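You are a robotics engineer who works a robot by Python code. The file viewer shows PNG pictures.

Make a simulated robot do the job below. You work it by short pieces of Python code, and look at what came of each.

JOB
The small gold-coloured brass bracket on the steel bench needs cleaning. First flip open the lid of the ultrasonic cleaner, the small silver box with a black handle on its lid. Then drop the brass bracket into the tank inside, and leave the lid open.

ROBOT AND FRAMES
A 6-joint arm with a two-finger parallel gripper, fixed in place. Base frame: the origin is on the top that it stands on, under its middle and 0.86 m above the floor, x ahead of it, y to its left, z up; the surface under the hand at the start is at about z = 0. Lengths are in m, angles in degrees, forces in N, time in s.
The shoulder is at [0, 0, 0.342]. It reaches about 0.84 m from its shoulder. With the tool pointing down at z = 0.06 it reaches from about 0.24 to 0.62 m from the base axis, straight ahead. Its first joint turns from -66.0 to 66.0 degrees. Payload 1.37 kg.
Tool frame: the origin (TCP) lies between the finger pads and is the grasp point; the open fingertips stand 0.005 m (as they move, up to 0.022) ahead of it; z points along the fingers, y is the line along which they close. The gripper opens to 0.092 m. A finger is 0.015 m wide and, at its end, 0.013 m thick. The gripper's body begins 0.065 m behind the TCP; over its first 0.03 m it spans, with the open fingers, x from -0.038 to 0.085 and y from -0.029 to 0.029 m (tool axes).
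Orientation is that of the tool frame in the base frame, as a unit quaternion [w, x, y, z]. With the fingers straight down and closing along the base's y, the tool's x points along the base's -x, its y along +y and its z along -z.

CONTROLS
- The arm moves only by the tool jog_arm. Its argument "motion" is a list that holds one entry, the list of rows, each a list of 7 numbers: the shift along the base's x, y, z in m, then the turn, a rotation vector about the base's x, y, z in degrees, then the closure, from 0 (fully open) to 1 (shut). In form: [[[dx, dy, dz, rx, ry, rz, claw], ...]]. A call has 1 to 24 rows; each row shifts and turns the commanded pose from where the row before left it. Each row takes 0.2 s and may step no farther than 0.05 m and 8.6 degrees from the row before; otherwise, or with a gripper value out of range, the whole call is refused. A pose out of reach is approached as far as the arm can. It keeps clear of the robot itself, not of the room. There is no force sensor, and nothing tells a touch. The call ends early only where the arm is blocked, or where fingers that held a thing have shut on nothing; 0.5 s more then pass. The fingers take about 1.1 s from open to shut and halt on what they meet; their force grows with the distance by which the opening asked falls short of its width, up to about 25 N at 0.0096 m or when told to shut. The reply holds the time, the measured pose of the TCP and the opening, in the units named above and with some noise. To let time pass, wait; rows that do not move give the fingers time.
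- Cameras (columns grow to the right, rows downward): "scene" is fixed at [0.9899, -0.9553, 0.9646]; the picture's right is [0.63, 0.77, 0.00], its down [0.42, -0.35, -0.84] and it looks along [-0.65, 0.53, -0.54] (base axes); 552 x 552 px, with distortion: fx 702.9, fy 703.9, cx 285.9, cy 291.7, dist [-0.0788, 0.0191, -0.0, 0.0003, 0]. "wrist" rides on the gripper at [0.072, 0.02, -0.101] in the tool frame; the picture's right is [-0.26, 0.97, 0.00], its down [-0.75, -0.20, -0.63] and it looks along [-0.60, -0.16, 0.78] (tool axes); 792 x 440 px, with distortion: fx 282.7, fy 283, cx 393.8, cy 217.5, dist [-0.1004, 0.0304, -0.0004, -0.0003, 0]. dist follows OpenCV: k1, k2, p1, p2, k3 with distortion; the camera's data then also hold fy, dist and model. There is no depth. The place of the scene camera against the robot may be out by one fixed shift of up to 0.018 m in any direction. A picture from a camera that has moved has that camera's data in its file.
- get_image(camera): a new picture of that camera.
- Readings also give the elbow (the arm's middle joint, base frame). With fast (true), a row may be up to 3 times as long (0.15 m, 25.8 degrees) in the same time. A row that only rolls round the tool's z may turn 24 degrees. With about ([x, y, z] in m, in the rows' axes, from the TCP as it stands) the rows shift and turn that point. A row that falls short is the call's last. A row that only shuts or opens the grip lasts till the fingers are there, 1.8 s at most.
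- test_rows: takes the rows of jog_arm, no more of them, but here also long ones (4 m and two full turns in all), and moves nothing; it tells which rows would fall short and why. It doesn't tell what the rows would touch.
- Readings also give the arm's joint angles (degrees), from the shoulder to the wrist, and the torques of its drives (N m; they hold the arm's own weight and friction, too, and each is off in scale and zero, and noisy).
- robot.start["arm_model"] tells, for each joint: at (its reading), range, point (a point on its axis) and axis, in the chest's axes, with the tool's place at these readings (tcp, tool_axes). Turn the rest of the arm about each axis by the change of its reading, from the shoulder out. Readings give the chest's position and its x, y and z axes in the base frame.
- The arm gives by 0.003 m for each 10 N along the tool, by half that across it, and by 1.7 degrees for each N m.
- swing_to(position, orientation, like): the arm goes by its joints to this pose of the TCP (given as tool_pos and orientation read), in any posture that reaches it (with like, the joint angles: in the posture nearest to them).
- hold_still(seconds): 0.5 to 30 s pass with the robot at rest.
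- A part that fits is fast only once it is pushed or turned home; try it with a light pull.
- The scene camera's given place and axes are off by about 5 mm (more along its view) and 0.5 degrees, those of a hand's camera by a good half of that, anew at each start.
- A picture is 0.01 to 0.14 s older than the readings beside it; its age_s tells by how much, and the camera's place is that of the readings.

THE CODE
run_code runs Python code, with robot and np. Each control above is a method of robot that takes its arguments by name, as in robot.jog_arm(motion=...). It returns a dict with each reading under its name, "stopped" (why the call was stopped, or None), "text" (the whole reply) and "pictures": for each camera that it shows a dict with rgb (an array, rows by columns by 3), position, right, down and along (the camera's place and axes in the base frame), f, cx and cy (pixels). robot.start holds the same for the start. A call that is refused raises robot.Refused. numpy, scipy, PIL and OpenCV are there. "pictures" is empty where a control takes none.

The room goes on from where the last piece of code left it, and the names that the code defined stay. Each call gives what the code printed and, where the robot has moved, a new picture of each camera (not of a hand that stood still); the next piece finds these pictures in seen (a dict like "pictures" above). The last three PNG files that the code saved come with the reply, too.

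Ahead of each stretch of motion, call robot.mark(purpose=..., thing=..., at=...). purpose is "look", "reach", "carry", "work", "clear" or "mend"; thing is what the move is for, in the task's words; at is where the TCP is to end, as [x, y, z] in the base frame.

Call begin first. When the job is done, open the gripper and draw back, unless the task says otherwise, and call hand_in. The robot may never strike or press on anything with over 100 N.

Request:
begin()

```text
The code runs in /workdir/runs/start0.
t: 0.0
tool_pos: [0.2901, -0.2282, 0.5502]
orientation: [0.0, 0.0, 1.0, 0.0]
grip_width: 0.0919
joint angles: [38.1, 10.0, 0.0, 75.0, 0.0, 95.0, -38.1]
joint torques: [0.0, -7.44, 0.33, -5.4, -0.02, 0.07, 0.02]
elbow: [0.0746, -0.0565, 0.6881]
chest position: [0.0004, 0.0, 0.3433]
chest axes: [[1.0, 0.0002, 0.0], [-0.0002, 1.0, 0.0], [0.0, 0.0, 1.0]]
at 0 s; pictures: scene, wrist
```

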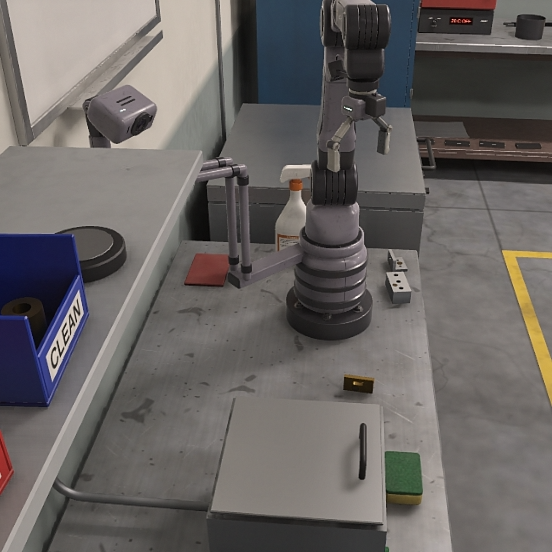

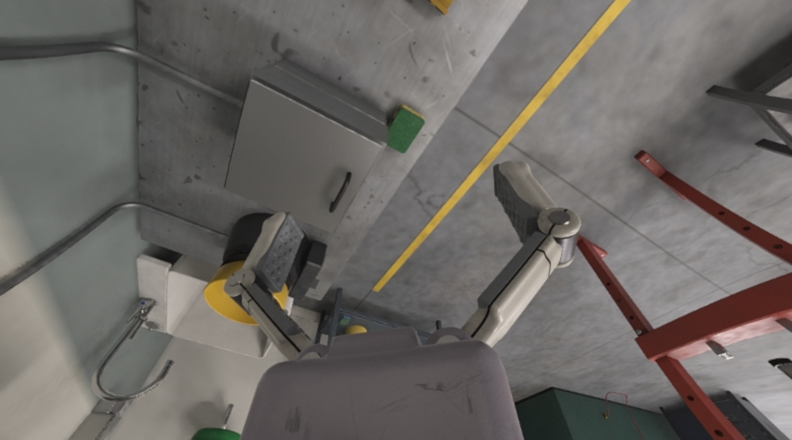

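```python
import cv2, json
from PIL import Image
S=robot.start
print(S.keys())
print(S['arm_model'])
for k,p in S['pictures'].items():
    print(k,{a:b for a,b in p.items() if a!='rgb'})
sc=S['pictures']['scene']; wr=S['pictures']['wrist']
def crop(p,x0,y0,x1,y1,s,name):
    im=p['rgb'] if isinstance(p,dict) else p
    c=cv2.resize(np.ascontiguousarray(im[y0:y1,x0:x1]),None,fx=s,fy=s,interpolation=cv2.INTER_CUBIC)
    Image.fromarray(c).save(name)
crop(sc,180,350,460,552,4,'a.png')
crop(wr,180,0,480,340,3,'b.png')
crop(sc,0,0,552,552,2,'c.png')
```

```text
dict_keys(['stopped', 'text', 't', 'tool_pos', 'orientation', 'grip_width', 'joint angles', 'joint torques', 'elbow', 'chest position', 'chest axes', 'pictures', 'arm_model'])
{'at': [38.11, 9.99, 0.0, 75.01, -0.01, 94.99, -38.11], 'range': [[-64.0, 64.0], [-84.0, 118.0], [0.0, 0.0], [2.0, 147.0], [-164.0, 164.0], [-115.0, 115.0], [-172.0, 172.0]], 'point': [[0.0, 0.0, -0.122], [0.0, 0.0, 0.0], [0.0147, -0.0115, 0.1059], [0.0725, -0.0569, 0.3477], [0.1411, -0.1106, 0.3859], [0.2912, -0.2284, 0.4026], [0.2912, -0.2284, 0.3346]], 'axis': [[0.0, 0.0, -1.0], [0.6171, 0.7869, 0.0], [0.0, 0.0, 0.0], [0.6171, 0.7869, 0.0], [0.7839, -0.6148, 0.0872], [0.6171, 0.7868, -0.0002], [0.0001, -0.0004, -1.0]], 'slides': [False, False, False, False, False, False, False], 'tcp': [0.2912, -0.2284, 0.2086], 'tool_axes': [[-1.0, 0.0, -0.0001], [0.0, 1.0, -0.0004], [0.0001, -0.0004, -1.0]]}
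scene {'position': array([ 0.9899, -0.9553,  0.9646]), 'right': array([0.6347, 0.7727, 0.    ]), 'down': array([ 0.4208, -0.3457, -0.8387]), 'along': array([-0.6481,  0.5323, -0.5446]), 'f': 702.9, 'cx': 285.9, 'cy': 291.7, 'fy': 703.9, 'dist': array([-0.0788,  0.0191, -0.    ,  0.0003,  0.    ]), 'model': 'radial', 'age_s': 0.041}
wrist {'position': array([ 0.2189, -0.2081,  0.6506]), 'right': array([ 2.625e-01,  9.649e-01, -4.000e-04]), 'down': array([ 0.7528, -0.2045,  0.6257]), 'along': array([ 0.6036, -0.1646, -0.7801]), 'f': 282.7, 'cx': 393.8, 'cy': 217.5, 'fy': 283.0, 'dist': array([-0.1004,  0.0304, -0.0004, -0.0003,  0.    ]), 'model': 'radial', 'age_s': 0.025}
at 0 s; pictures: a.png, b.png, c.png
```

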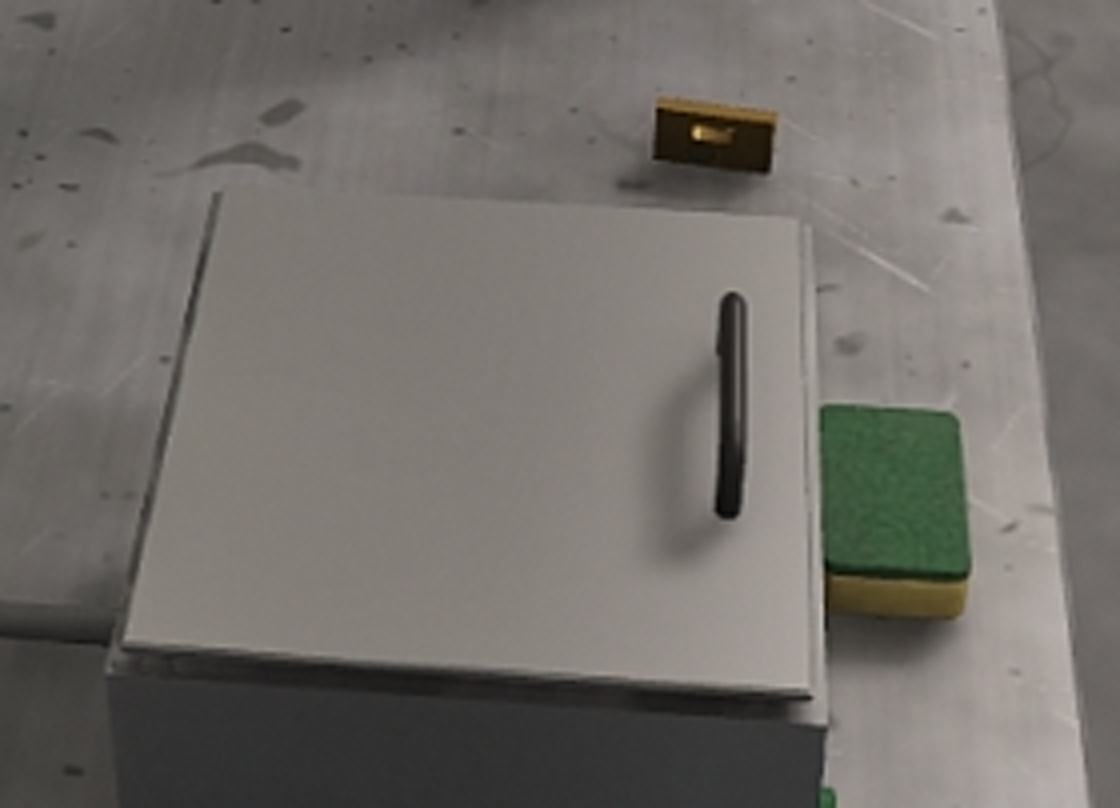

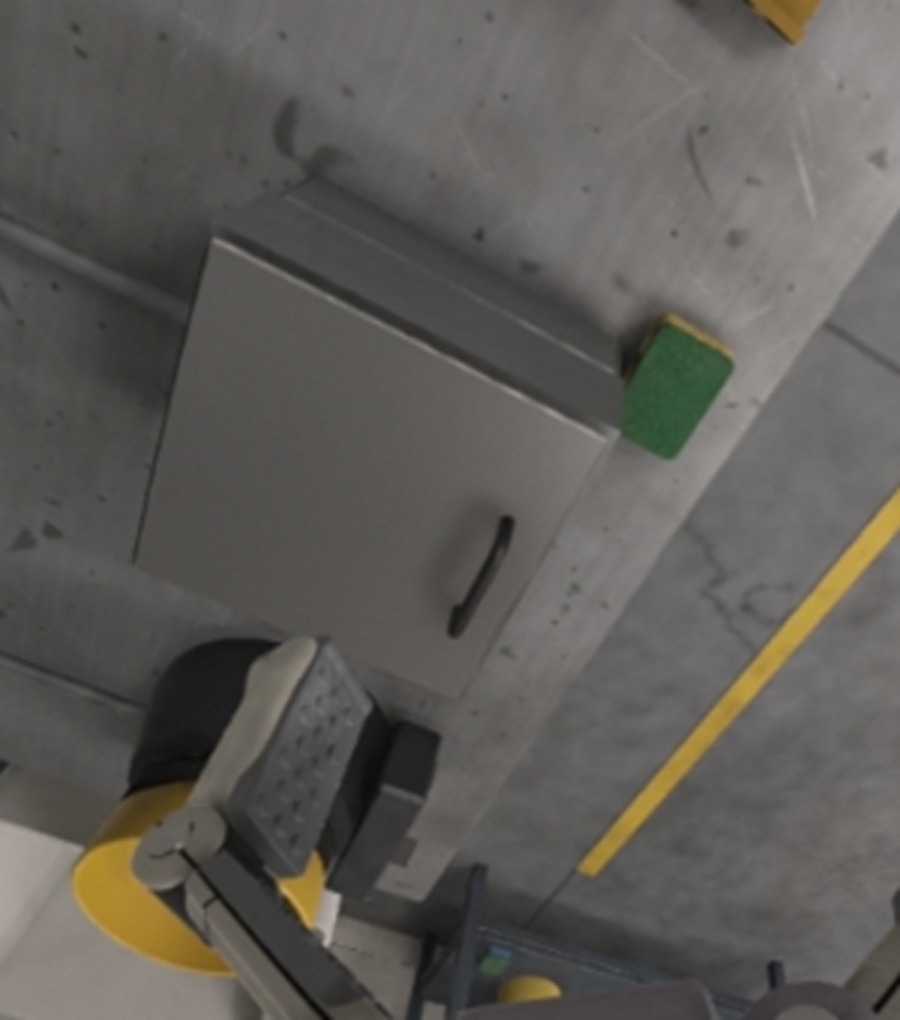

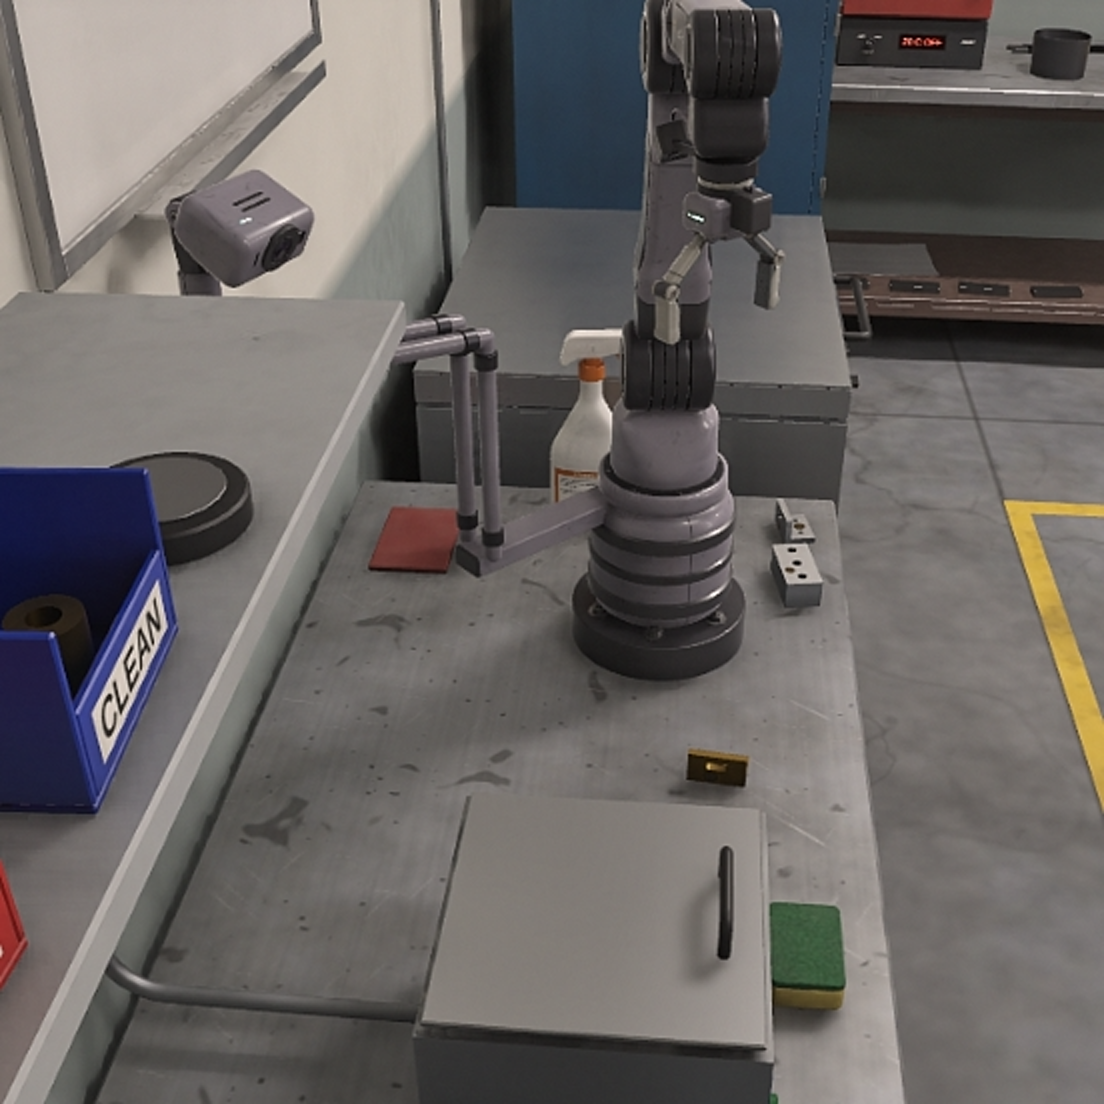

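```python
from scipy.spatial.transform import Rotation as Rot
def K(p): return np.array([[p['f'],0,p['cx']],[0,p['fy'],p['cy']],[0,0,1.]])
def Rc(p): return np.array([p['right'],p['down'],p['along']]).T
def ray(p,uv):
    n=cv2.undistortPointsIter(np.array([[uv]],float),K(p),np.array(p['dist'],float),None,None,(3,100,1e-9))[0,0]
    d=Rc(p)@np.array([n[0],n[1],1]); return np.array(p['position']),d/np.linalg.norm(d)
def proj(p,X):
    X=np.atleast_2d(X); c=(X-p['position'])@Rc(p)
    return cv2.projectPoints(c.astype(float),np.zeros(3),np.zeros(3),K(p),np.array(p['dist'],float))[0][:,0]
def tri(*obs):
    A=np.zeros((3,3));b=np.zeros(3);rs=[ray(p,uv) for p,uv in obs]
    for o,d in rs:
        M=np.eye(3)-np.outer(d,d);A+=M;b+=M@o
    X=np.linalg.solve(A,b)
    return X,[round(float(np.linalg.norm(np.cross(X-o,d))),4) for o,d in rs]
def onz(p,uv,z):
    o,d=ray(p,uv); return o+d*(z-o[2])/d[2]
def un(x0,y0,s): return lambda x,y:(x0+(x+.5)/s-.5,y0+(y+.5)/s-.5)
np.set_printoptions(precision=4,suppress=True)
a=un(180,350,4); b=un(180,0,3)
P={'A':(a(219,193),b(215,238)),'B':(a(800,218),b(606,436)),'C':(a(812,694),b(458,697)),'D':(a(124,642),b(135,563)),
'h1':(a(733,303),b(507,524)),'h2':(a(729,505),b(456,629)),'sp_fr':(a(958,412),b(735,363)),'sp_nr':(a(972,574),b(673,462)),'brk':(a(771,173),b(797,43))}
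for k,(u,v) in P.items(): print(k,*tri((sc,u),(wr,v)))
for uv in [a(653,160),a(771,173)]: print(onz(sc,uv,0))
crop(sc,330,360,390,405,16,'a.png')
crop(sc,335,410,400,490,12,'b.png')
crop(wr,315,160,370,225,14,'c.png')
```

```text
A [ 0.2511 -0.4562  0.1753] [0.0032, 0.0032]
B [ 0.4175 -0.285   0.1805] [0.0003, 0.0003]
C [ 0.5885 -0.4528  0.1775] [0.0007, 0.0007]
D [ 0.4188 -0.6222  0.176 ] [0.0005, 0.0005]
h1 [ 0.4488 -0.3564  0.1994] [0.0, 0.0]
h2 [ 0.5184 -0.4232  0.1918] [0.0021, 0.0021]
sp_fr [ 0.4483 -0.1999  0.036 ] [0.0002, 0.0002]
sp_nr [ 0.5146 -0.264   0.0339] [0.0004, 0.0004]
brk [ 0.2598 -0.1211  0.0077] [0.0038, 0.0038]
[ 0.2055 -0.1579  0.    ]
[ 0.2519 -0.1178  0.    ]
at 0 s; pictures: a.png, b.png, c.png
```

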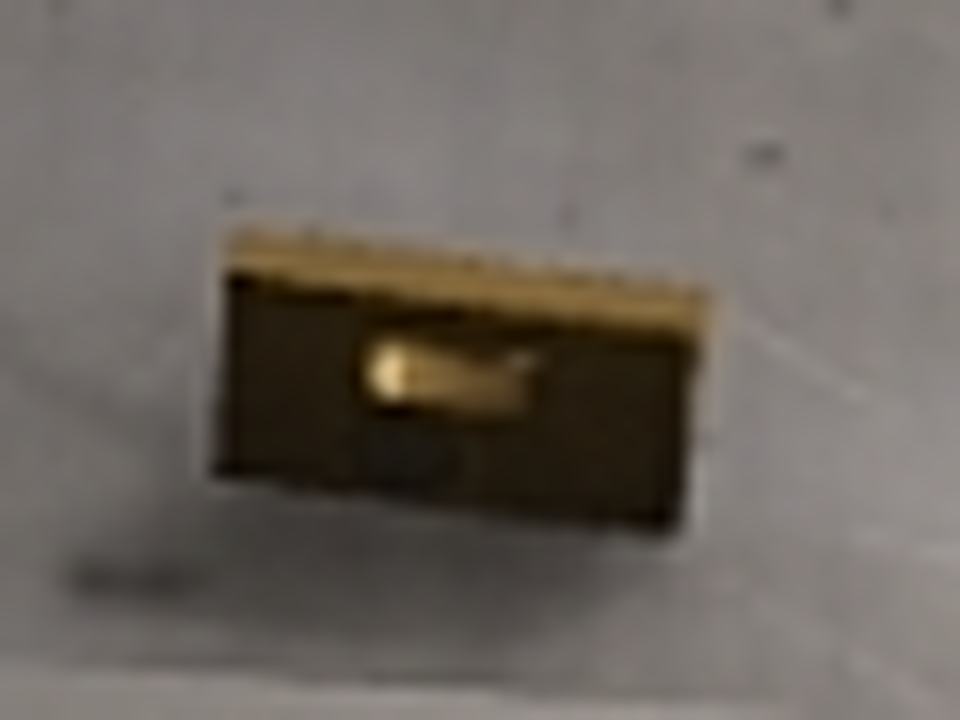

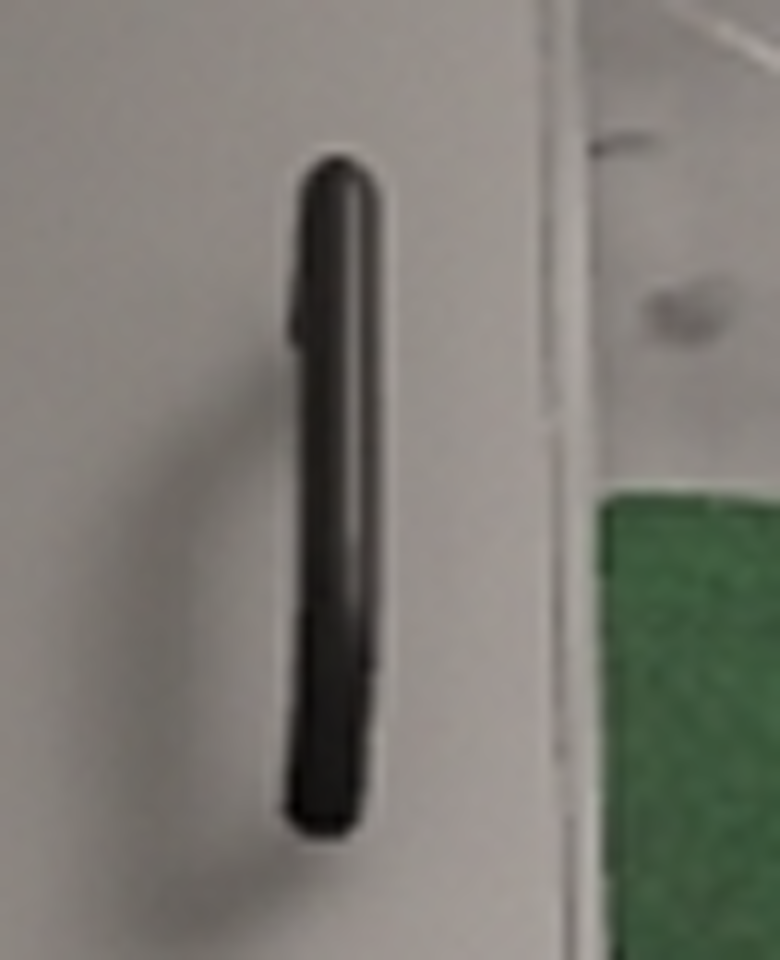

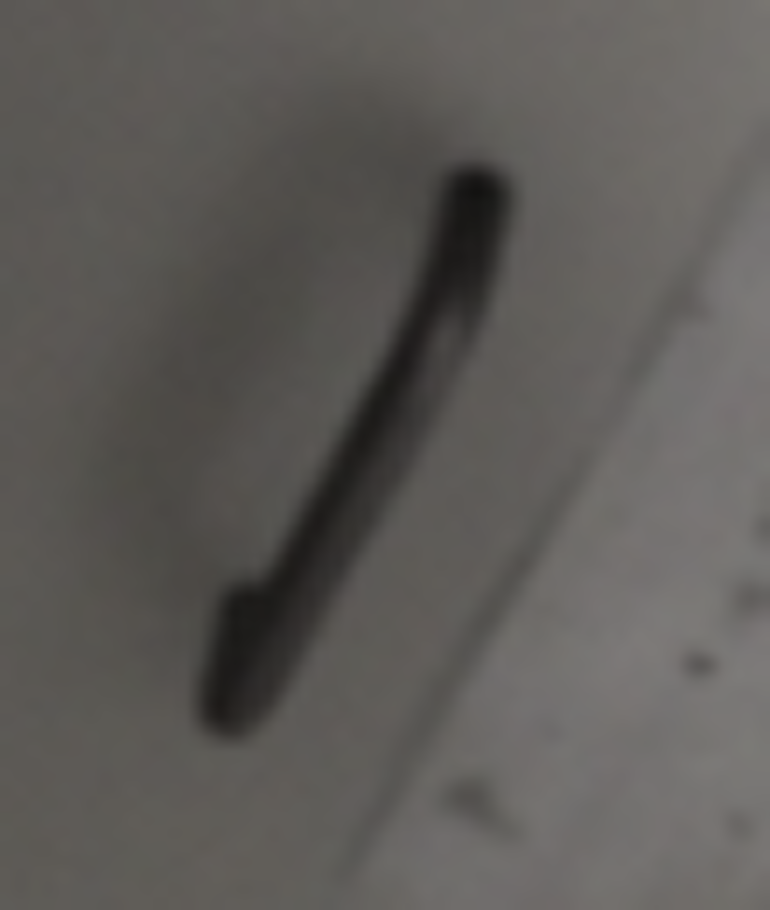

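```python
U=np.array([1,-1,0])/2**.5; V=np.array([1,1,0])/2**.5; Z=np.array([0,0,1.])
B=np.array([U,V,Z])
def uvz(X): return B@np.array(X)
def xyz(q): return B.T@np.array(q,float)
print('cam',uvz(sc['position']),uvz(wr['position']))
for uv in [(183,241),(120,385),(52,545),(418,251),(450,545)]: print('bench sc',uv,uvz(onz(sc,uv,0)))
for uv in [(137,10),(139,120),(139,230),(525,3),(400,185)]: print('bench wr',uv,uvz(onz(wr,uv,0)))
for z in [.3,.4,.5,.55,.6,.65]:
    print(z,[uvz(onz(sc,uv,z)) for uv in [(202,151),(10,147),(0,532)]])
X,e=tri((sc,(66,492)),(wr,(120,49)));print(uvz(X),e)
c=un(335,410,12); d=un(315,160,14)
for n,(p,q) in {'top1':(c(339,192),d(452,320)),'top2':(c(336,635),d(232,705)),'foot2':(c(323,812),d(250,605)),'foot1':(c(326,325),d(478,192))}.items():
    X,e=tri((sc,p),(wr,q));print(n,uvz(X),e)
crop(wr,0,0,400,440,2.5,'a.png')
crop(sc,0,60,280,552,2.2,'b.png')
```

```text
cam [1.3755 0.0245 0.9646] [0.3019 0.0076 0.6506]
bench sc (183, 241) [-0.3372 -0.4373  0.    ]
bench sc (120, 385) [ 0.2892 -0.4327 -0.    ]
bench sc (52, 545) [ 0.6931 -0.4283  0.    ]
bench sc (418, 251) [-0.3448  0.224   0.    ]
bench sc (450, 545) [0.6272 0.2207 0.    ]
bench wr (137, 10) [ 0.5534 -0.4283  0.    ]
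bench wr (139, 120) [ 0.7999 -0.4271  0.    ]
bench wr (139, 230) [ 1.2173 -0.434   0.    ]
bench wr (525, 3) [0.1744 0.2236 0.    ]
bench wr (400, 185) [0.6489 0.2252 0.    ]
0.3 [array([-0.2705, -0.3498,  0.3   ]), array([-0.2594, -0.8565,  0.3   ]), array([ 0.8953, -0.3543,  0.3   ])]
0.4 [array([-0.0228, -0.2935,  0.4   ]), array([-0.0134, -0.7239,  0.4   ]), array([ 0.9676, -0.2973,  0.4   ])]
0.5 [array([ 0.2248, -0.2372,  0.5   ]), array([ 0.2326, -0.5914,  0.5   ]), array([ 1.0398, -0.2403,  0.5   ])]
0.55 [array([ 0.3487, -0.209 ,  0.55  ]), array([ 0.3556, -0.5251,  0.55  ]), array([ 1.0759, -0.2119,  0.55  ])]
0.6 [array([ 0.4725, -0.1808,  0.6   ]), array([ 0.4786, -0.4588,  0.6   ]), array([ 1.1121, -0.1834,  0.6   ])]
0.65 [array([ 0.5963, -0.1527,  0.65  ]), array([ 0.6016, -0.3926,  0.65  ]), array([ 1.1482, -0.1549,  0.65  ])]
[ 0.6206 -0.4234  0.049 ] [0.0026, 0.0026]
top1 [0.5803 0.0663 0.2097] [0.0016, 0.0016]
top2 [0.655  0.0659 0.2079] [0.0009, 0.0009]
foot2 [0.6583 0.0655 0.1805] [0.0004, 0.0004]
foot1 [0.577  0.0655 0.1828] [0.0009, 0.0009]
at 0 s; pictures: a.png, b.png
```

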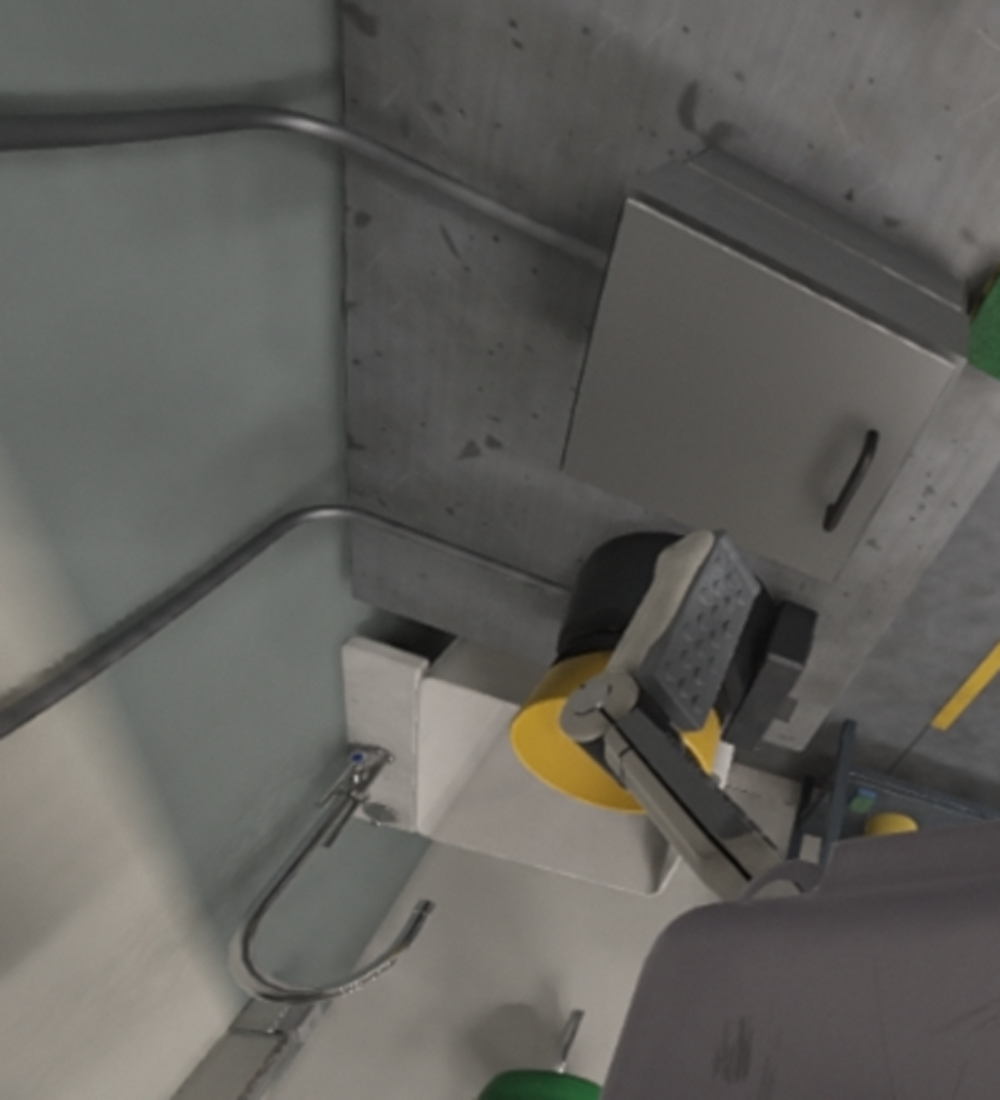

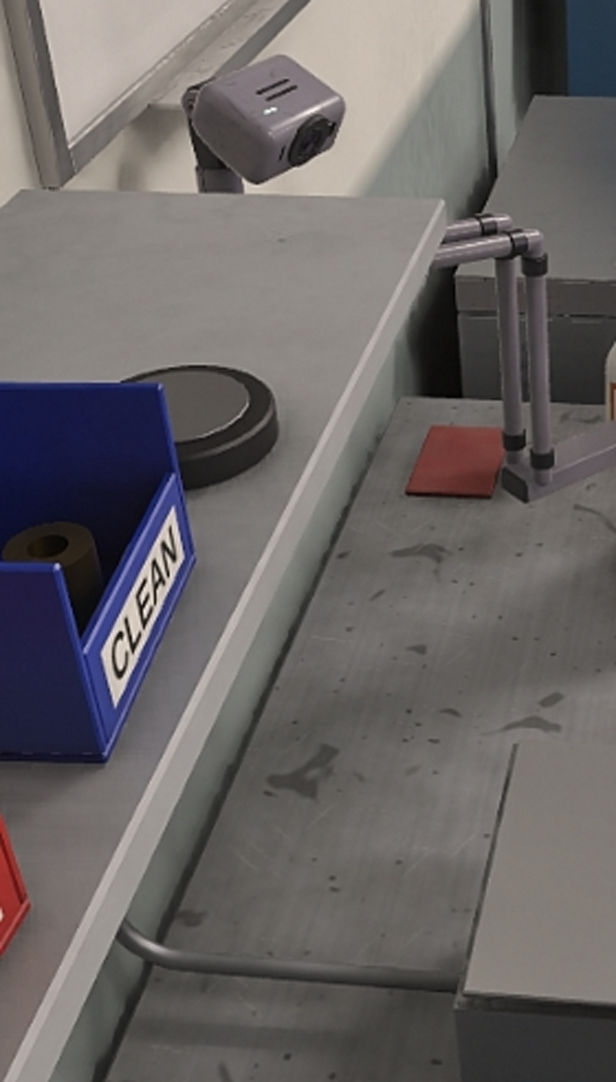

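```python
AM=S['arm_model']; CH=np.array([0,0,0.342])
def fk(q,allp=False):
    Rm=np.eye(3); t=np.zeros(3); pts=[]
    for i in range(7):
        ax=np.array(AM['axis'][i]); p=np.array(AM['point'][i])
        pts.append(Rm@p+t+CH)
        if np.linalg.norm(ax)<.5: continue
        r=Rot.from_rotvec(ax/np.linalg.norm(ax)*np.radians(q[i]-AM['at'][i])).as_matrix()
        t=Rm@(p-r@p)+t; Rm=Rm@r
    P=Rm@np.array(AM['tcp'])+t+CH; Rt=Rm@np.array(AM['tool_axes']).T
    return (P,Rt,pts) if allp else (P,Rt)
from scipy.optimize import least_squares
def ik(P,Rt,q0):
    idx=[0,1,3,4,5,6]
    def f(x):
        q=np.zeros(7);q[idx]=x;p,r=fk(q)
        return np.r_[(p-P)*5,Rot.from_matrix(r@Rt.T).as_rotvec()]
    s=least_squares(f,np.array(q0,float)[idx]);q=np.zeros(7);q[idx]=s.x
    return q,np.linalg.norm(s.fun)
def q2R(q): return Rot.from_quat([q[1],q[2],q[3],q[0]]).as_matrix()
def R2q(R): q=Rot.from_matrix(R).as_quat(); return [float(q[3]),*map(float,q[:3])]
def avg(cam,n=6):
    ps=[robot.get_image(camera=cam)['pictures'][cam] for _ in range(n)]
    p=dict(ps[-1]); p['rgb']=np.mean([x['rgb'].astype(float) for x in ps],0).round().astype(np.uint8)
    for k in ['position','right','down','along']: p[k]=np.mean([x[k] for x in ps],0)
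    return p
sc0=avg('scene'); wr0=avg('wrist')
T0=np.array(S['tool_pos']);R0=q2R(S['orientation'])
def over(p,pts,x0,y0,x1,y1,s,name,lines=(),gam=1):
    im=(255*(p['rgb'][y0:y1,x0:x1]/255.)**gam).astype(np.uint8)
    c=cv2.resize(np.ascontiguousarray(im),None,fx=s,fy=s,interpolation=cv2.INTER_CUBIC)
    f=lambda X:tuple(int(round(v)) for v in (proj(p,X)[0]-[x0,y0]+.5)*s-.5)
    for X in pts: cv2.circle(c,f(X),3,(255,0,0),-1)
    for X,Y in lines:
        ps=[f(X+(Y-X)*t) for t in np.linspace(0,1,9)]
        for i in range(8): cv2.line(c,ps[i],ps[i+1],(0,255,0),1)
    Image.fromarray(c).save(name)
pts=[T0+R0@np.array(p) for p in [(0,0,0),(0,.046,.005),(0,-.046,.005),(.072,.02,-.101),(0,0,-.194),(-.038,.029,-.065),(-.038,-.029,-.065),(.038,-.029,-.065),(.085,-.029,-.095)]]
over(sc0,pts,300,0,410,185,6,'a.png',gam=.7)
crop(wr0,200,140,600,440,3,'b.png')
```

```text
at 0 s; pictures: a.png, b.png
```

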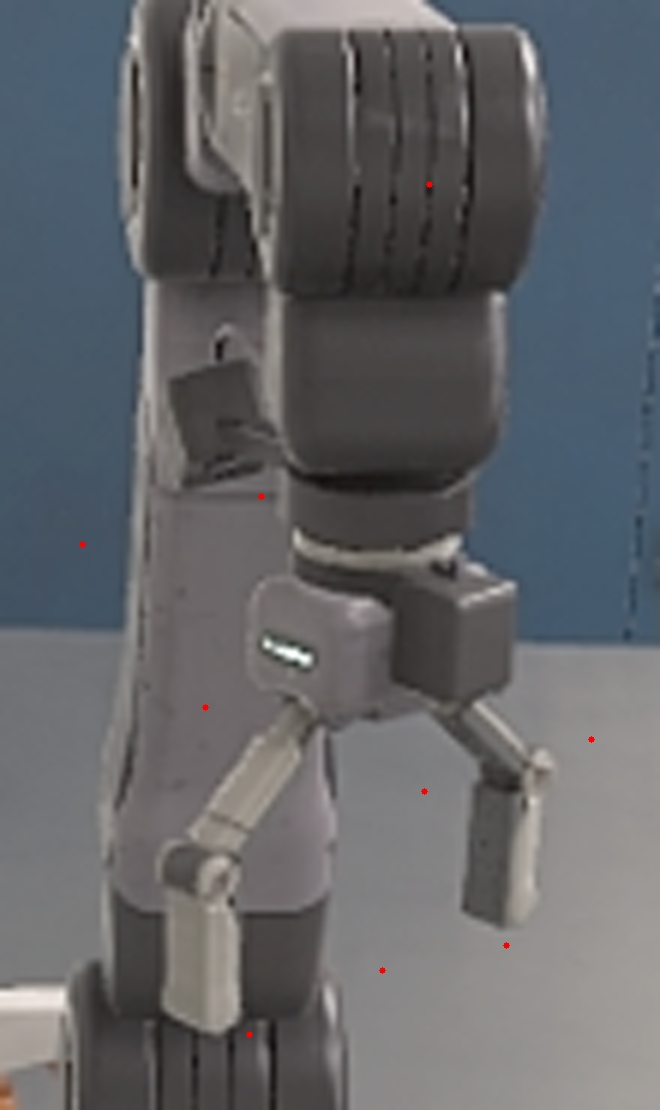

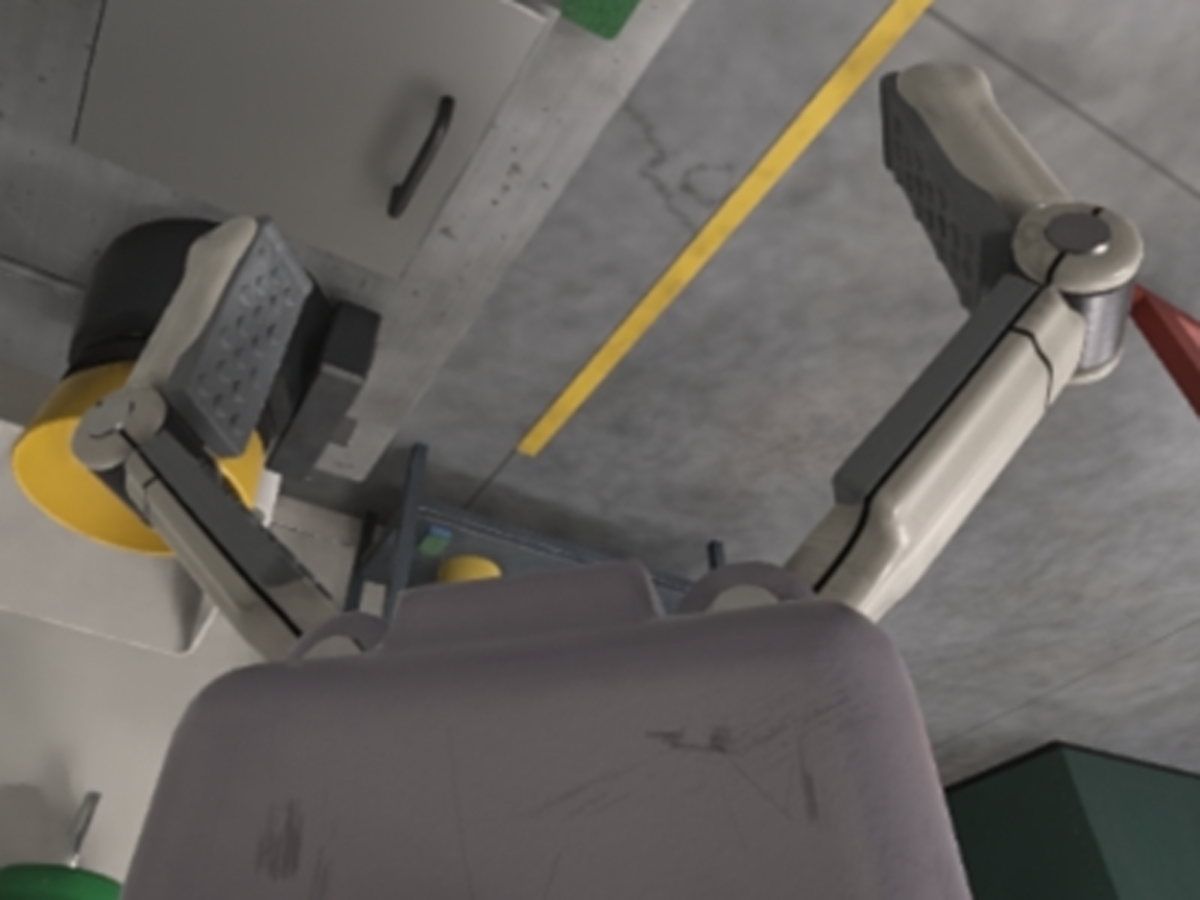

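```python
def RT(lam,phi,yaw=0):
    l,p=np.radians([lam,phi])
    z=np.array([np.sin(l),np.cos(l)*np.sin(p),-np.cos(l)*np.cos(p)]);y=np.array([0,np.cos(p),np.sin(p)])
    return Rot.from_euler('z',yaw,degrees=True).as_matrix()@B.T@np.array([np.cross(y,z),y,z]).T
cmd={'p':T0.copy(),'R':R0.copy(),'c':0.}
def mkrows(poses,start=None):
    s=start or cmd; p,R=s['p'],s['R']; rows=[]
    for P,Rn,c in poses:
        rows.append([*map(float,P-p),*map(float,Rot.from_matrix(Rn@R.T).as_rotvec(degrees=True)),float(c)]);p,R=P,Rn
    return rows
HV,HZ=-0.145,0.173
def bar(th,ug,bv=0.066,bz=0.208):
    t=np.radians(th);a_,b_=bv-HV,bz-HZ
    return xyz([ug,HV+a_*np.cos(t)-b_*np.sin(t),HZ+a_*np.sin(t)+b_*np.cos(t)])
q=np.array(S['joint angles']);poses=[]
Rg=RT(40,-15);Pg=bar(0,.607)-.010*Rg[:,2]
Ppre=Pg-.07*Rg[:,2]
def slerp(Ra,Rb,t): return Rot.from_rotvec(Rot.from_matrix(Rb@Ra.T).as_rotvec()*t).as_matrix()@Ra
for t in np.linspace(0.2,1,5):
    poses.append((T0+(Ppre-T0)*t,slerp(R0,Rg,min(1,t/.7)),0))
for th in [0,10,20,30,45,60,75,85,90,93,96,100]:
    R=RT(40,-15+7*min(th,93)/93);poses.append((bar(th,.607)-.01*R[:,2],R,0))
for P,R,c in poses:
    q,e=ik(P,R,q);print(uvz(P),q.round(1),round(e,4),'wrist',uvz(P-.194*R[:,2]))
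print(robot.test_rows(motion=[mkrows(poses)])['text'])
```

```text
[0.4043 0.0514 0.4936] [ 36.6   8.6   0.   89.3  -2.5  70.  -25.2] 0.0 wrist [0.3631 0.0534 0.6832]
[0.4421 0.059  0.437 ] [ 34.   10.7   0.  100.9 -11.   45.8  -6. ] 0.0 wrist [0.3626 0.0706 0.6136]
[0.4799 0.0666 0.3804] [ 30.6  17.    0.  108.7 -39.   26.8  33.9] 0.0 wrist [0.3682 0.0947 0.5365]
[0.5178 0.0742 0.3238] [ 29.   27.1   0.  108.6 -72.6  22.7  74.4] 0.0 wrist [0.3931 0.1127 0.4673]
[0.5556 0.0819 0.2672] [ 29.4  37.7   0.  102.4 -83.5  21.5  85.8] 0.0 wrist [0.4309 0.1203 0.4107]
[0.6006 0.068  0.2154] [ 32.4  48.1   0.   93.  -88.2  19.5  88.4] 0.0 wrist [0.4759 0.1064 0.3589]
[0.6006 0.0586 0.2515] [ 33.7  43.8   0.   92.9 -76.   18.7  75. ] 0.0 wrist [0.4759 0.0952 0.3956]
[0.6006 0.0431 0.2855] [ 35.7  39.9   0.   92.4 -63.   18.3  60.3] 0.0 wrist [0.4759 0.0778 0.43  ]
[0.6006 0.0219 0.3163] [ 38.5  36.7   0.   91.4 -49.6  18.5  44.9] 0.0 wrist [0.4759 0.0547 0.4612]
[ 0.6006 -0.019   0.3545] [ 43.7  33.2   0.   89.2 -30.1  19.7  22.1] 0.0 wrist [0.4759 0.0109 0.5   ]
[ 0.6006 -0.0684  0.3808] [ 50.   31.7   0.   86.  -12.9  21.9   1.4] 0.0 wrist [ 0.4759 -0.0414  0.5269]
[ 0.6006 -0.123   0.3934] [ 56.7  32.3   0.   82.2   1.2  24.7 -16.1] 0.0 wrist [ 0.4759 -0.0988  0.5401]
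[ 0.6006 -0.1603  0.3938] [ 61.2  33.8   0.   79.3   8.9  26.6 -25.8] 0.0 wrist [ 0.4759 -0.1381  0.5408]
[ 0.6006 -0.1789  0.3916] [ 63.3  34.8   0.   77.8  12.3  27.6 -30.2] 0.0 wrist [ 0.4759 -0.1576  0.5387]
[ 0.6006 -0.1899  0.3895] [ 64.6  35.5   0.   76.9  14.1  28.1 -32.6] 0.0 wrist [ 0.4759 -0.1692  0.5366]
[ 0.6006 -0.2008  0.3868] [ 65.7  36.3   0.   76.   15.6  28.5 -34.7] 0.0 wrist [ 0.4759 -0.1801  0.5339]
[ 0.6006 -0.215   0.3823] [ 67.2  37.4   0.   74.9  17.4  28.9 -37.5] 0.0 wrist [ 0.4759 -0.1944  0.5295]
would fall short: row 15, 16, 17 (row 15: joint 1 at its end (1 is at the shoulder); short by 0.007 m and 0.0 degrees; no clear posture reaches the last pose from here; it does with the tool turned by [-9.0, 7.0, -10.0] degrees about the base axes)
at 0 s; pictures: scene, wrist
```

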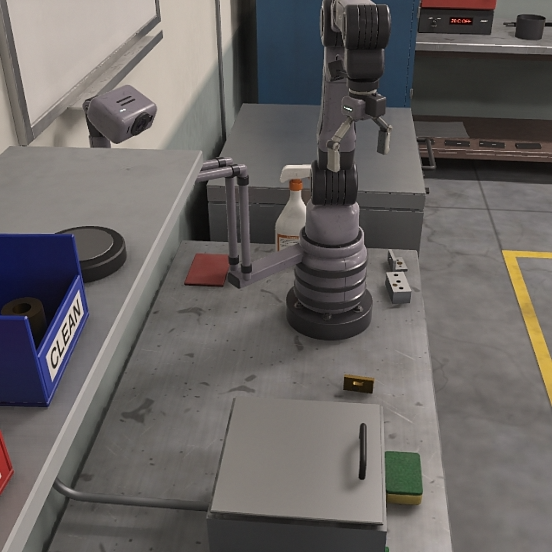

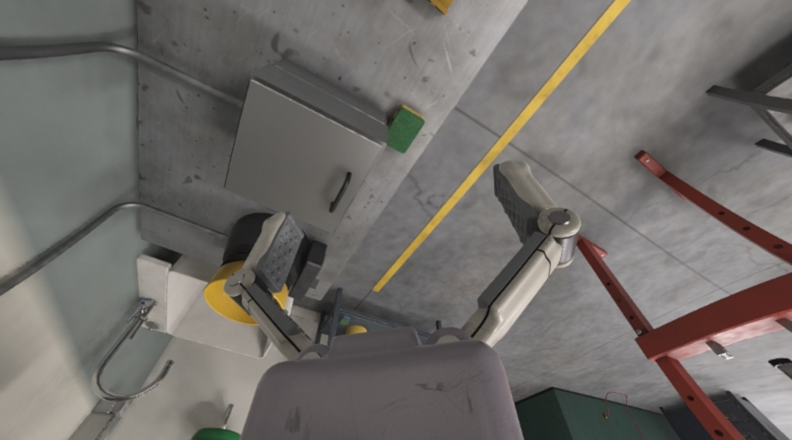

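```python
last=S
def run(poses):
    global last
    for i in range(0,len(poses),24):
        ch=poses[i:i+24]
        r=robot.jog_arm(motion=[mkrows(ch)]);last=r
        cmd.update(p=ch[-1][0].copy(),R=ch[-1][1].copy(),c=ch[-1][2])
        if r['stopped']: print('STOPPED',r['text']);break
    print('uvz',uvz(r['tool_pos']),'err',uvz(np.array(r['tool_pos'])-cmd['p']),uvz(Rot.from_matrix(q2R(r['orientation'])@cmd['R'].T).as_rotvec(degrees=True)).round(2),'w',r['grip_width'],'\nq',r['joint angles'],'tau',r['joint torques'],'t',r['t'])
    return r
def line(P,R,c,vs=.035,ws=7.5,start=None,n=None):
    s=start or cmd
    if isinstance(s,tuple): s=dict(p=s[0],R=s[1],c=s[2])
    ang=np.degrees(Rot.from_matrix(R@s['R'].T).magnitude())
    n=n or max(1,int(np.ceil(max(np.linalg.norm(P-s['p'])/vs,ang/ws))))
    return [(s['p']+(P-s['p'])*t,slerp(s['R'],R,t),s['c']+(c-s['c'])*t) for t in np.arange(1,n+1)/n]
robot.mark(purpose='reach',thing='black handle on the lid of the ultrasonic cleaner',at=list(map(float,Pg)))
r=run(line(T0+(Ppre-T0)*.62,slerp(R0,Rg,.9),.3))
print(r['text'])
wr1=avg('wrist');sc1=avg('scene');r1=r
```

```text
uvz [0.485  0.0691 0.3754] err [0.0013 0.0017 0.0007] [-0.22  0.1  -0.07] w 0.0643 
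q [29.8, 18.0, 0.0, 109.2, -45.9, 25.8, 42.7] tau [0.26, -9.48, 0.26, -5.14, -0.1, -0.05, 0.0] t 2.0
t: 2.0
tool_pos: [0.3918, -0.2941, 0.3754]
orientation: [0.24, 0.286, 0.901, -0.222]
grip_width: 0.0643
joint angles: [29.8, 18.0, 0.0, 109.2, -45.9, 25.8, 42.7]
joint torques: [0.26, -9.48, 0.26, -5.14, -0.1, -0.05, 0.0]
elbow: [0.1194, -0.0681, 0.6738]
joints allow a turn about the tool's z of: [130.0, -210.0]
chest position: [0.0004, 0.0, 0.3433]
chest axes: [[1.0, 0.0, 0.0], [0.0, 1.0, 0.0], [0.0, 0.0, 1.0]]
at 2 s; pictures: scene, wrist
```

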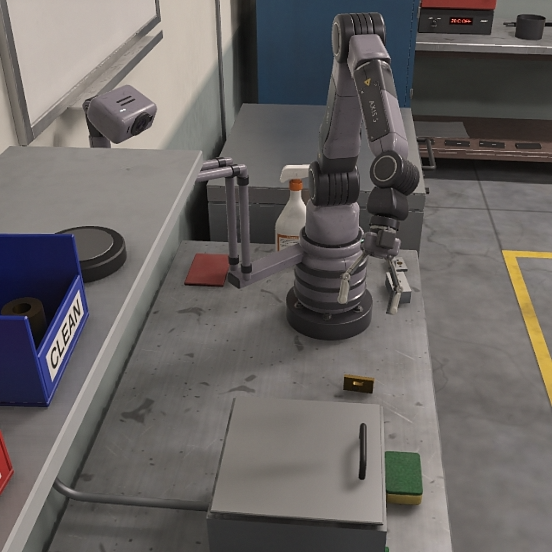

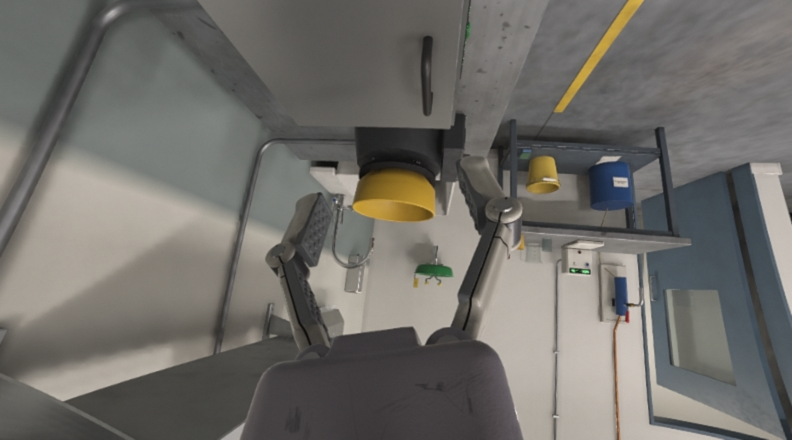

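```python
over(wr1,[],0,300,340,440,4,'a.png',gam=.6)
over(wr1,[],390,0,490,140,8,'b.png',gam=.7)
over(wr1,[],170,0,490,150,4,'c.png',gam=.7)
```

```text
at 2 s; pictures: a.png, b.png, c.png
```

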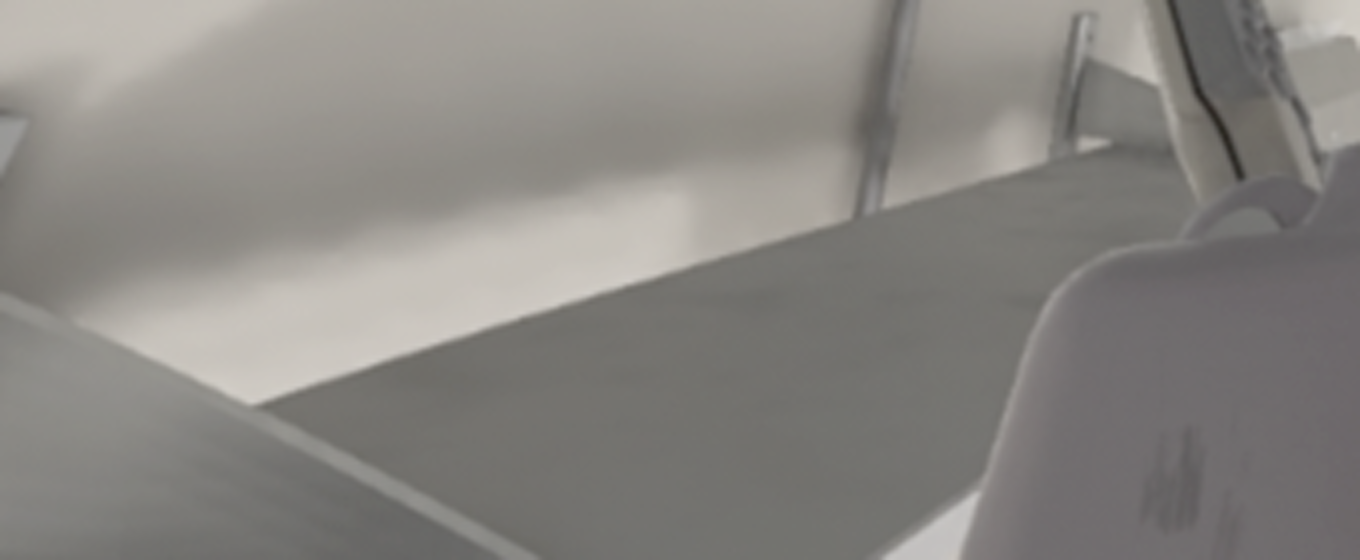

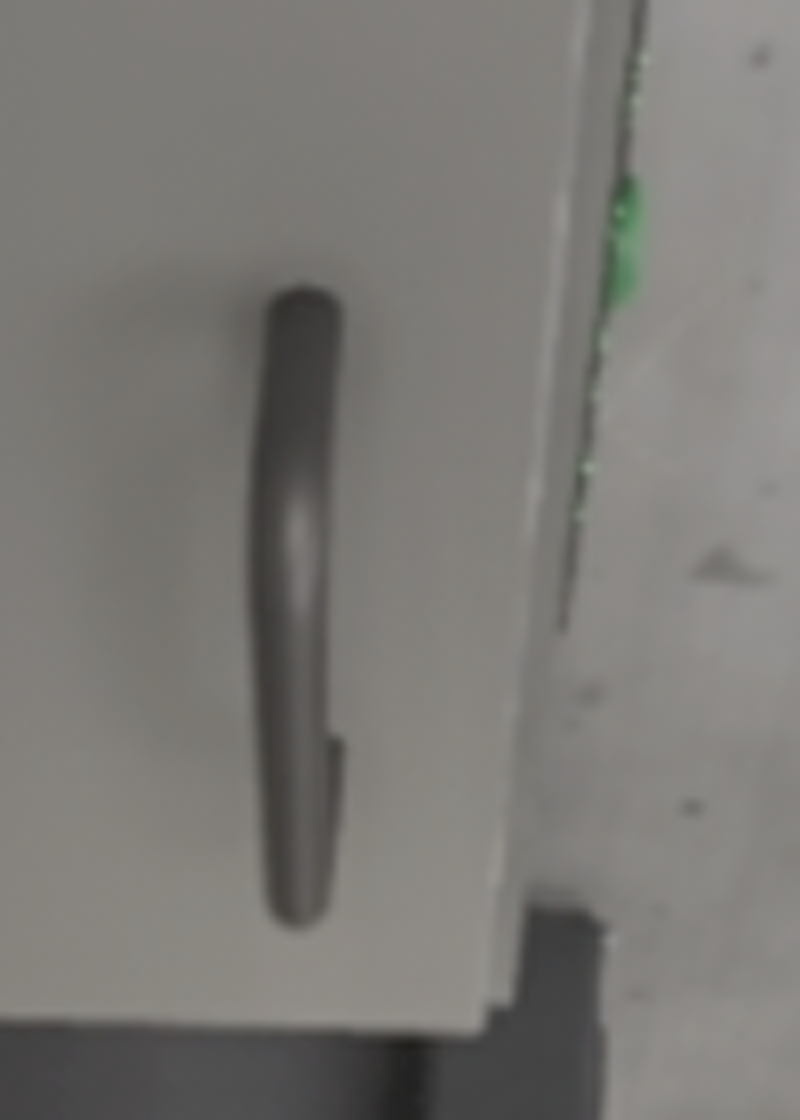

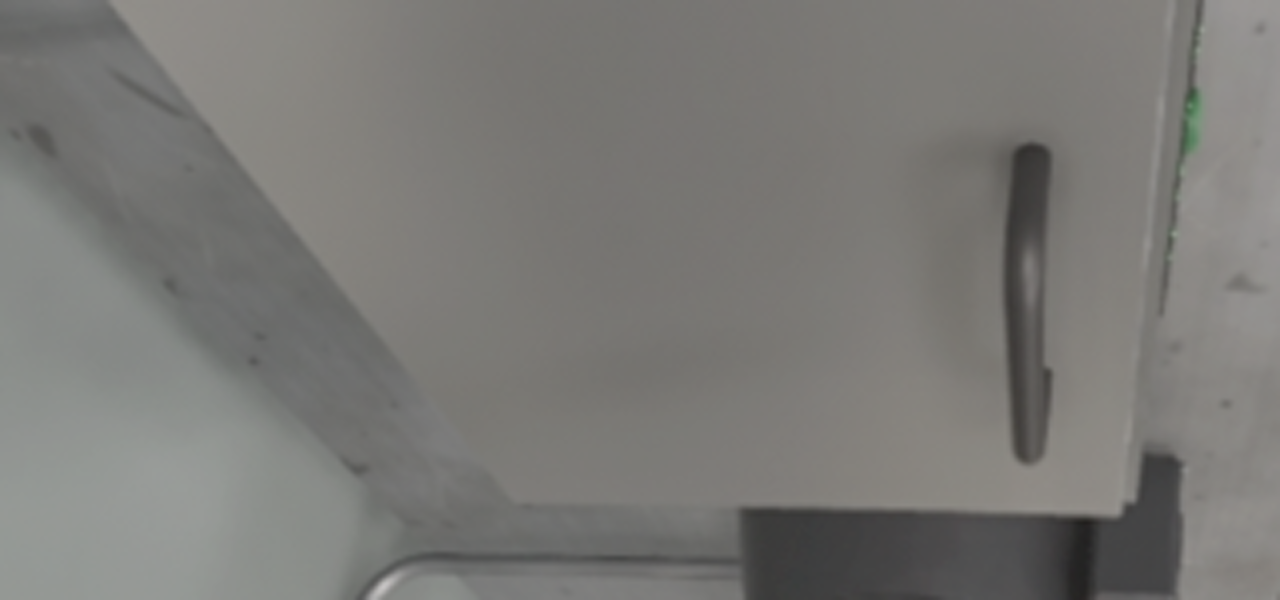

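```python
e1=un(390,0,8);f1=un(170,0,4);g1=un(0,300,4)
for n,o in {'C':[(sc,a(812,694)),(wr,b(458,697)),(wr1,e1(485,1032))],'D':[(sc,a(124,642)),(wr,b(135,563)),(wr1,f1(515,503))],
 'foot1':[(sc,c(326,325)),(wr,d(478,192)),(wr1,e1(306,315))],'foot2':[(sc,c(323,812)),(wr,d(250,605)),(wr1,e1(318,748))],'top2':[(sc,c(336,635)),(wr,d(232,705)),(wr1,e1(297,900))]}.items():
    X,e=tri(*o);X2,e2=tri(o[1],o[2]);print(n,uvz(X),e,'| wrist only',uvz(X2),e2)
# shelf's lower front edge (parallel to u)
def vz(p,uv):
    o,dd=ray(p,uv);return uvz(o)[1:],uvz(dd)[1:]
def x2(l1,l2):
    t=np.linalg.solve(np.array([l1[1],-l2[1]]).T,l2[0]-l1[0]);return l1[0]+t[0]*l1[1]
h=un(0,60,2.2)
for s_ in [h(445,232),h(22,1080),h(200,735)]:
    print([x2(vz(sc,s_),vz(wr1,w_)) for w_ in [g1(878,558),g1(978,490)]])
print('back edge',[uvz(onz(wr1,g1(*w_),.585)) for w_ in [(255,405),(1110,147)]])
def onv(p,uv,v):
    o,dd=ray(p,uv);o=uvz(o);dd=uvz(dd);return o+dd*(v-o[1])/dd[1]
def onu(p,uv,u):
    o,dd=ray(p,uv);o=uvz(o);dd=uvz(dd);return o+dd*(u-o[0])/dd[0]
print('rail',onv(wr1,g1(25,120),-.44))
for u in [.55,.58,.62]: print(u,onu(wr1,g1(0,290),u),onu(wr1,g1(540,558),u))
T1=np.array(r1['tool_pos']);R1=q2R(r1['orientation'])
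pts=[T1+R1@np.array(p) for p in [(0,0,0),(0,.032,.015),(0,-.032,.015),(.072,.02,-.101),(0,0,-.194)]]
over(sc1,pts,320,140,440,325,6,'a.png',gam=.7)
over(sc1,[],170,135,230,205,10,'b.png')
```

```text
Traceback (most recent call last):
  File "code8", line 3, in <module>
    'foot1':[(sc,c(326,325)),(wr,d(478,192)),(wr1,e1(306,315))],'foot2':[(sc,c(323,812)),(wr,d(250,605)),(wr1,e1(318,748))],'top2':[(sc,c(336,635)),(wr,d(232,705)),(wr1,e1(297,900))]}.items():
                 ~^^^^^^^^^
TypeError: 'int' object is not callable
at 2 s; pictures: none, as the robot has not moved
```

```python
ua=un(180,350,4); ub=un(180,0,3);uc=un(335,410,12); ud=un(315,160,14)
for n,o in {'C':[(sc,ua(812,694)),(wr,ub(458,697)),(wr1,e1(485,1032))],'D':[(sc,ua(124,642)),(wr,ub(135,563)),(wr1,f1(515,503))],
 'foot1':[(sc,uc(326,325)),(wr,ud(478,192)),(wr1,e1(306,315))],'foot2':[(sc,uc(323,812)),(wr,ud(250,605)),(wr1,e1(318,748))],'top2':[(sc,uc(336,635)),(wr,ud(232,705)),(wr1,e1(297,900))]}.items():
    X,e=tri(*o);X2,e2=tri(o[1],o[2]);print(n,uvz(X),e,'| wrist only',uvz(X2),e2)
def vz(p,uv):
    o,dd=ray(p,uv);return uvz(o)[1:],uvz(dd)[1:]
def x2(l1,l2):
    t=np.linalg.solve(np.array([l1[1],-l2[1]]).T,l2[0]-l1[0]);return l1[0]+t[0]*l1[1]
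uh=un(0,60,2.2)
for s_ in [uh(445,232),uh(22,1080),uh(200,735)]:
    print([x2(vz(sc,s_),vz(wr1,w_)) for w_ in [g1(878,558),g1(978,490)]])
print('back edge',[uvz(onz(wr1,g1(*w_),.585)) for w_ in [(255,405),(1110,147)]])
def onv(p,uv,v):
    o,dd=ray(p,uv);o=uvz(o);dd=uvz(dd);return o+dd*(v-o[1])/dd[1]
def onu(p,uv,u):
    o,dd=ray(p,uv);o=uvz(o);dd=uvz(dd);return o+dd*(u-o[0])/dd[0]
print('rail',onv(wr1,g1(25,120),-.44))
for u in [.55,.58,.62]: print(u,onu(wr1,g1(0,290),u),onu(wr1,g1(540,558),u))
T1=np.array(r1['tool_pos']);R1=q2R(r1['orientation'])
pts=[T1+R1@np.array(p) for p in [(0,0,0),(0,.032,.015),(0,-.032,.015),(.072,.02,-.101),(0,0,-.194)]]
over(sc1,pts,320,140,440,325,6,'a.png',gam=.7)
over(sc1,[],170,135,230,205,10,'b.png')
```

```text
C [0.7365 0.0965 0.1779] [0.0013, 0.0005, 0.0012] | wrist only [0.7352 0.097  0.1791] [0.0006, 0.0006]
D [ 0.7368 -0.1434  0.1769] [0.0008, 0.0012, 0.0013] | wrist only [ 0.7347 -0.142   0.1785] [0.001, 0.001]
foot1 [0.5764 0.0663 0.1816] [0.0017, 0.0012, 0.0018] | wrist only [0.5819 0.0673 0.1743] [0.0002, 0.0002]
foot2 [0.658  0.0664 0.1795] [0.0012, 0.001, 0.0018] | wrist only [0.6638 0.0671 0.1737] [0.0005, 0.0005]
top2 [0.655  0.0662 0.2078] [0.0012, 0.0006, 0.0006] | wrist only [0.6553 0.0669 0.2075] [0.0, 0.0]
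[array([-0.158,  0.624]), array([-0.1577,  0.6246])]
[array([-0.1583,  0.6243]), array([-0.158 ,  0.6249])]
[array([-0.1564,  0.6226]), array([-0.1561,  0.6232])]
back edge [array([ 0.6592, -0.3223,  0.585 ]), array([ 1.1299, -0.321 ,  0.585 ])]
rail [ 0.6586 -0.44    0.5211]
0.55 [ 0.55   -0.2317  0.5073] [ 0.55   -0.1043  0.5329]
0.58 [ 0.58   -0.2833  0.5233] [ 0.58   -0.1352  0.5531]
0.62 [ 0.62   -0.352   0.5447] [ 0.62   -0.1764  0.58  ]
at 2 s; pictures: a.png, b.png
```

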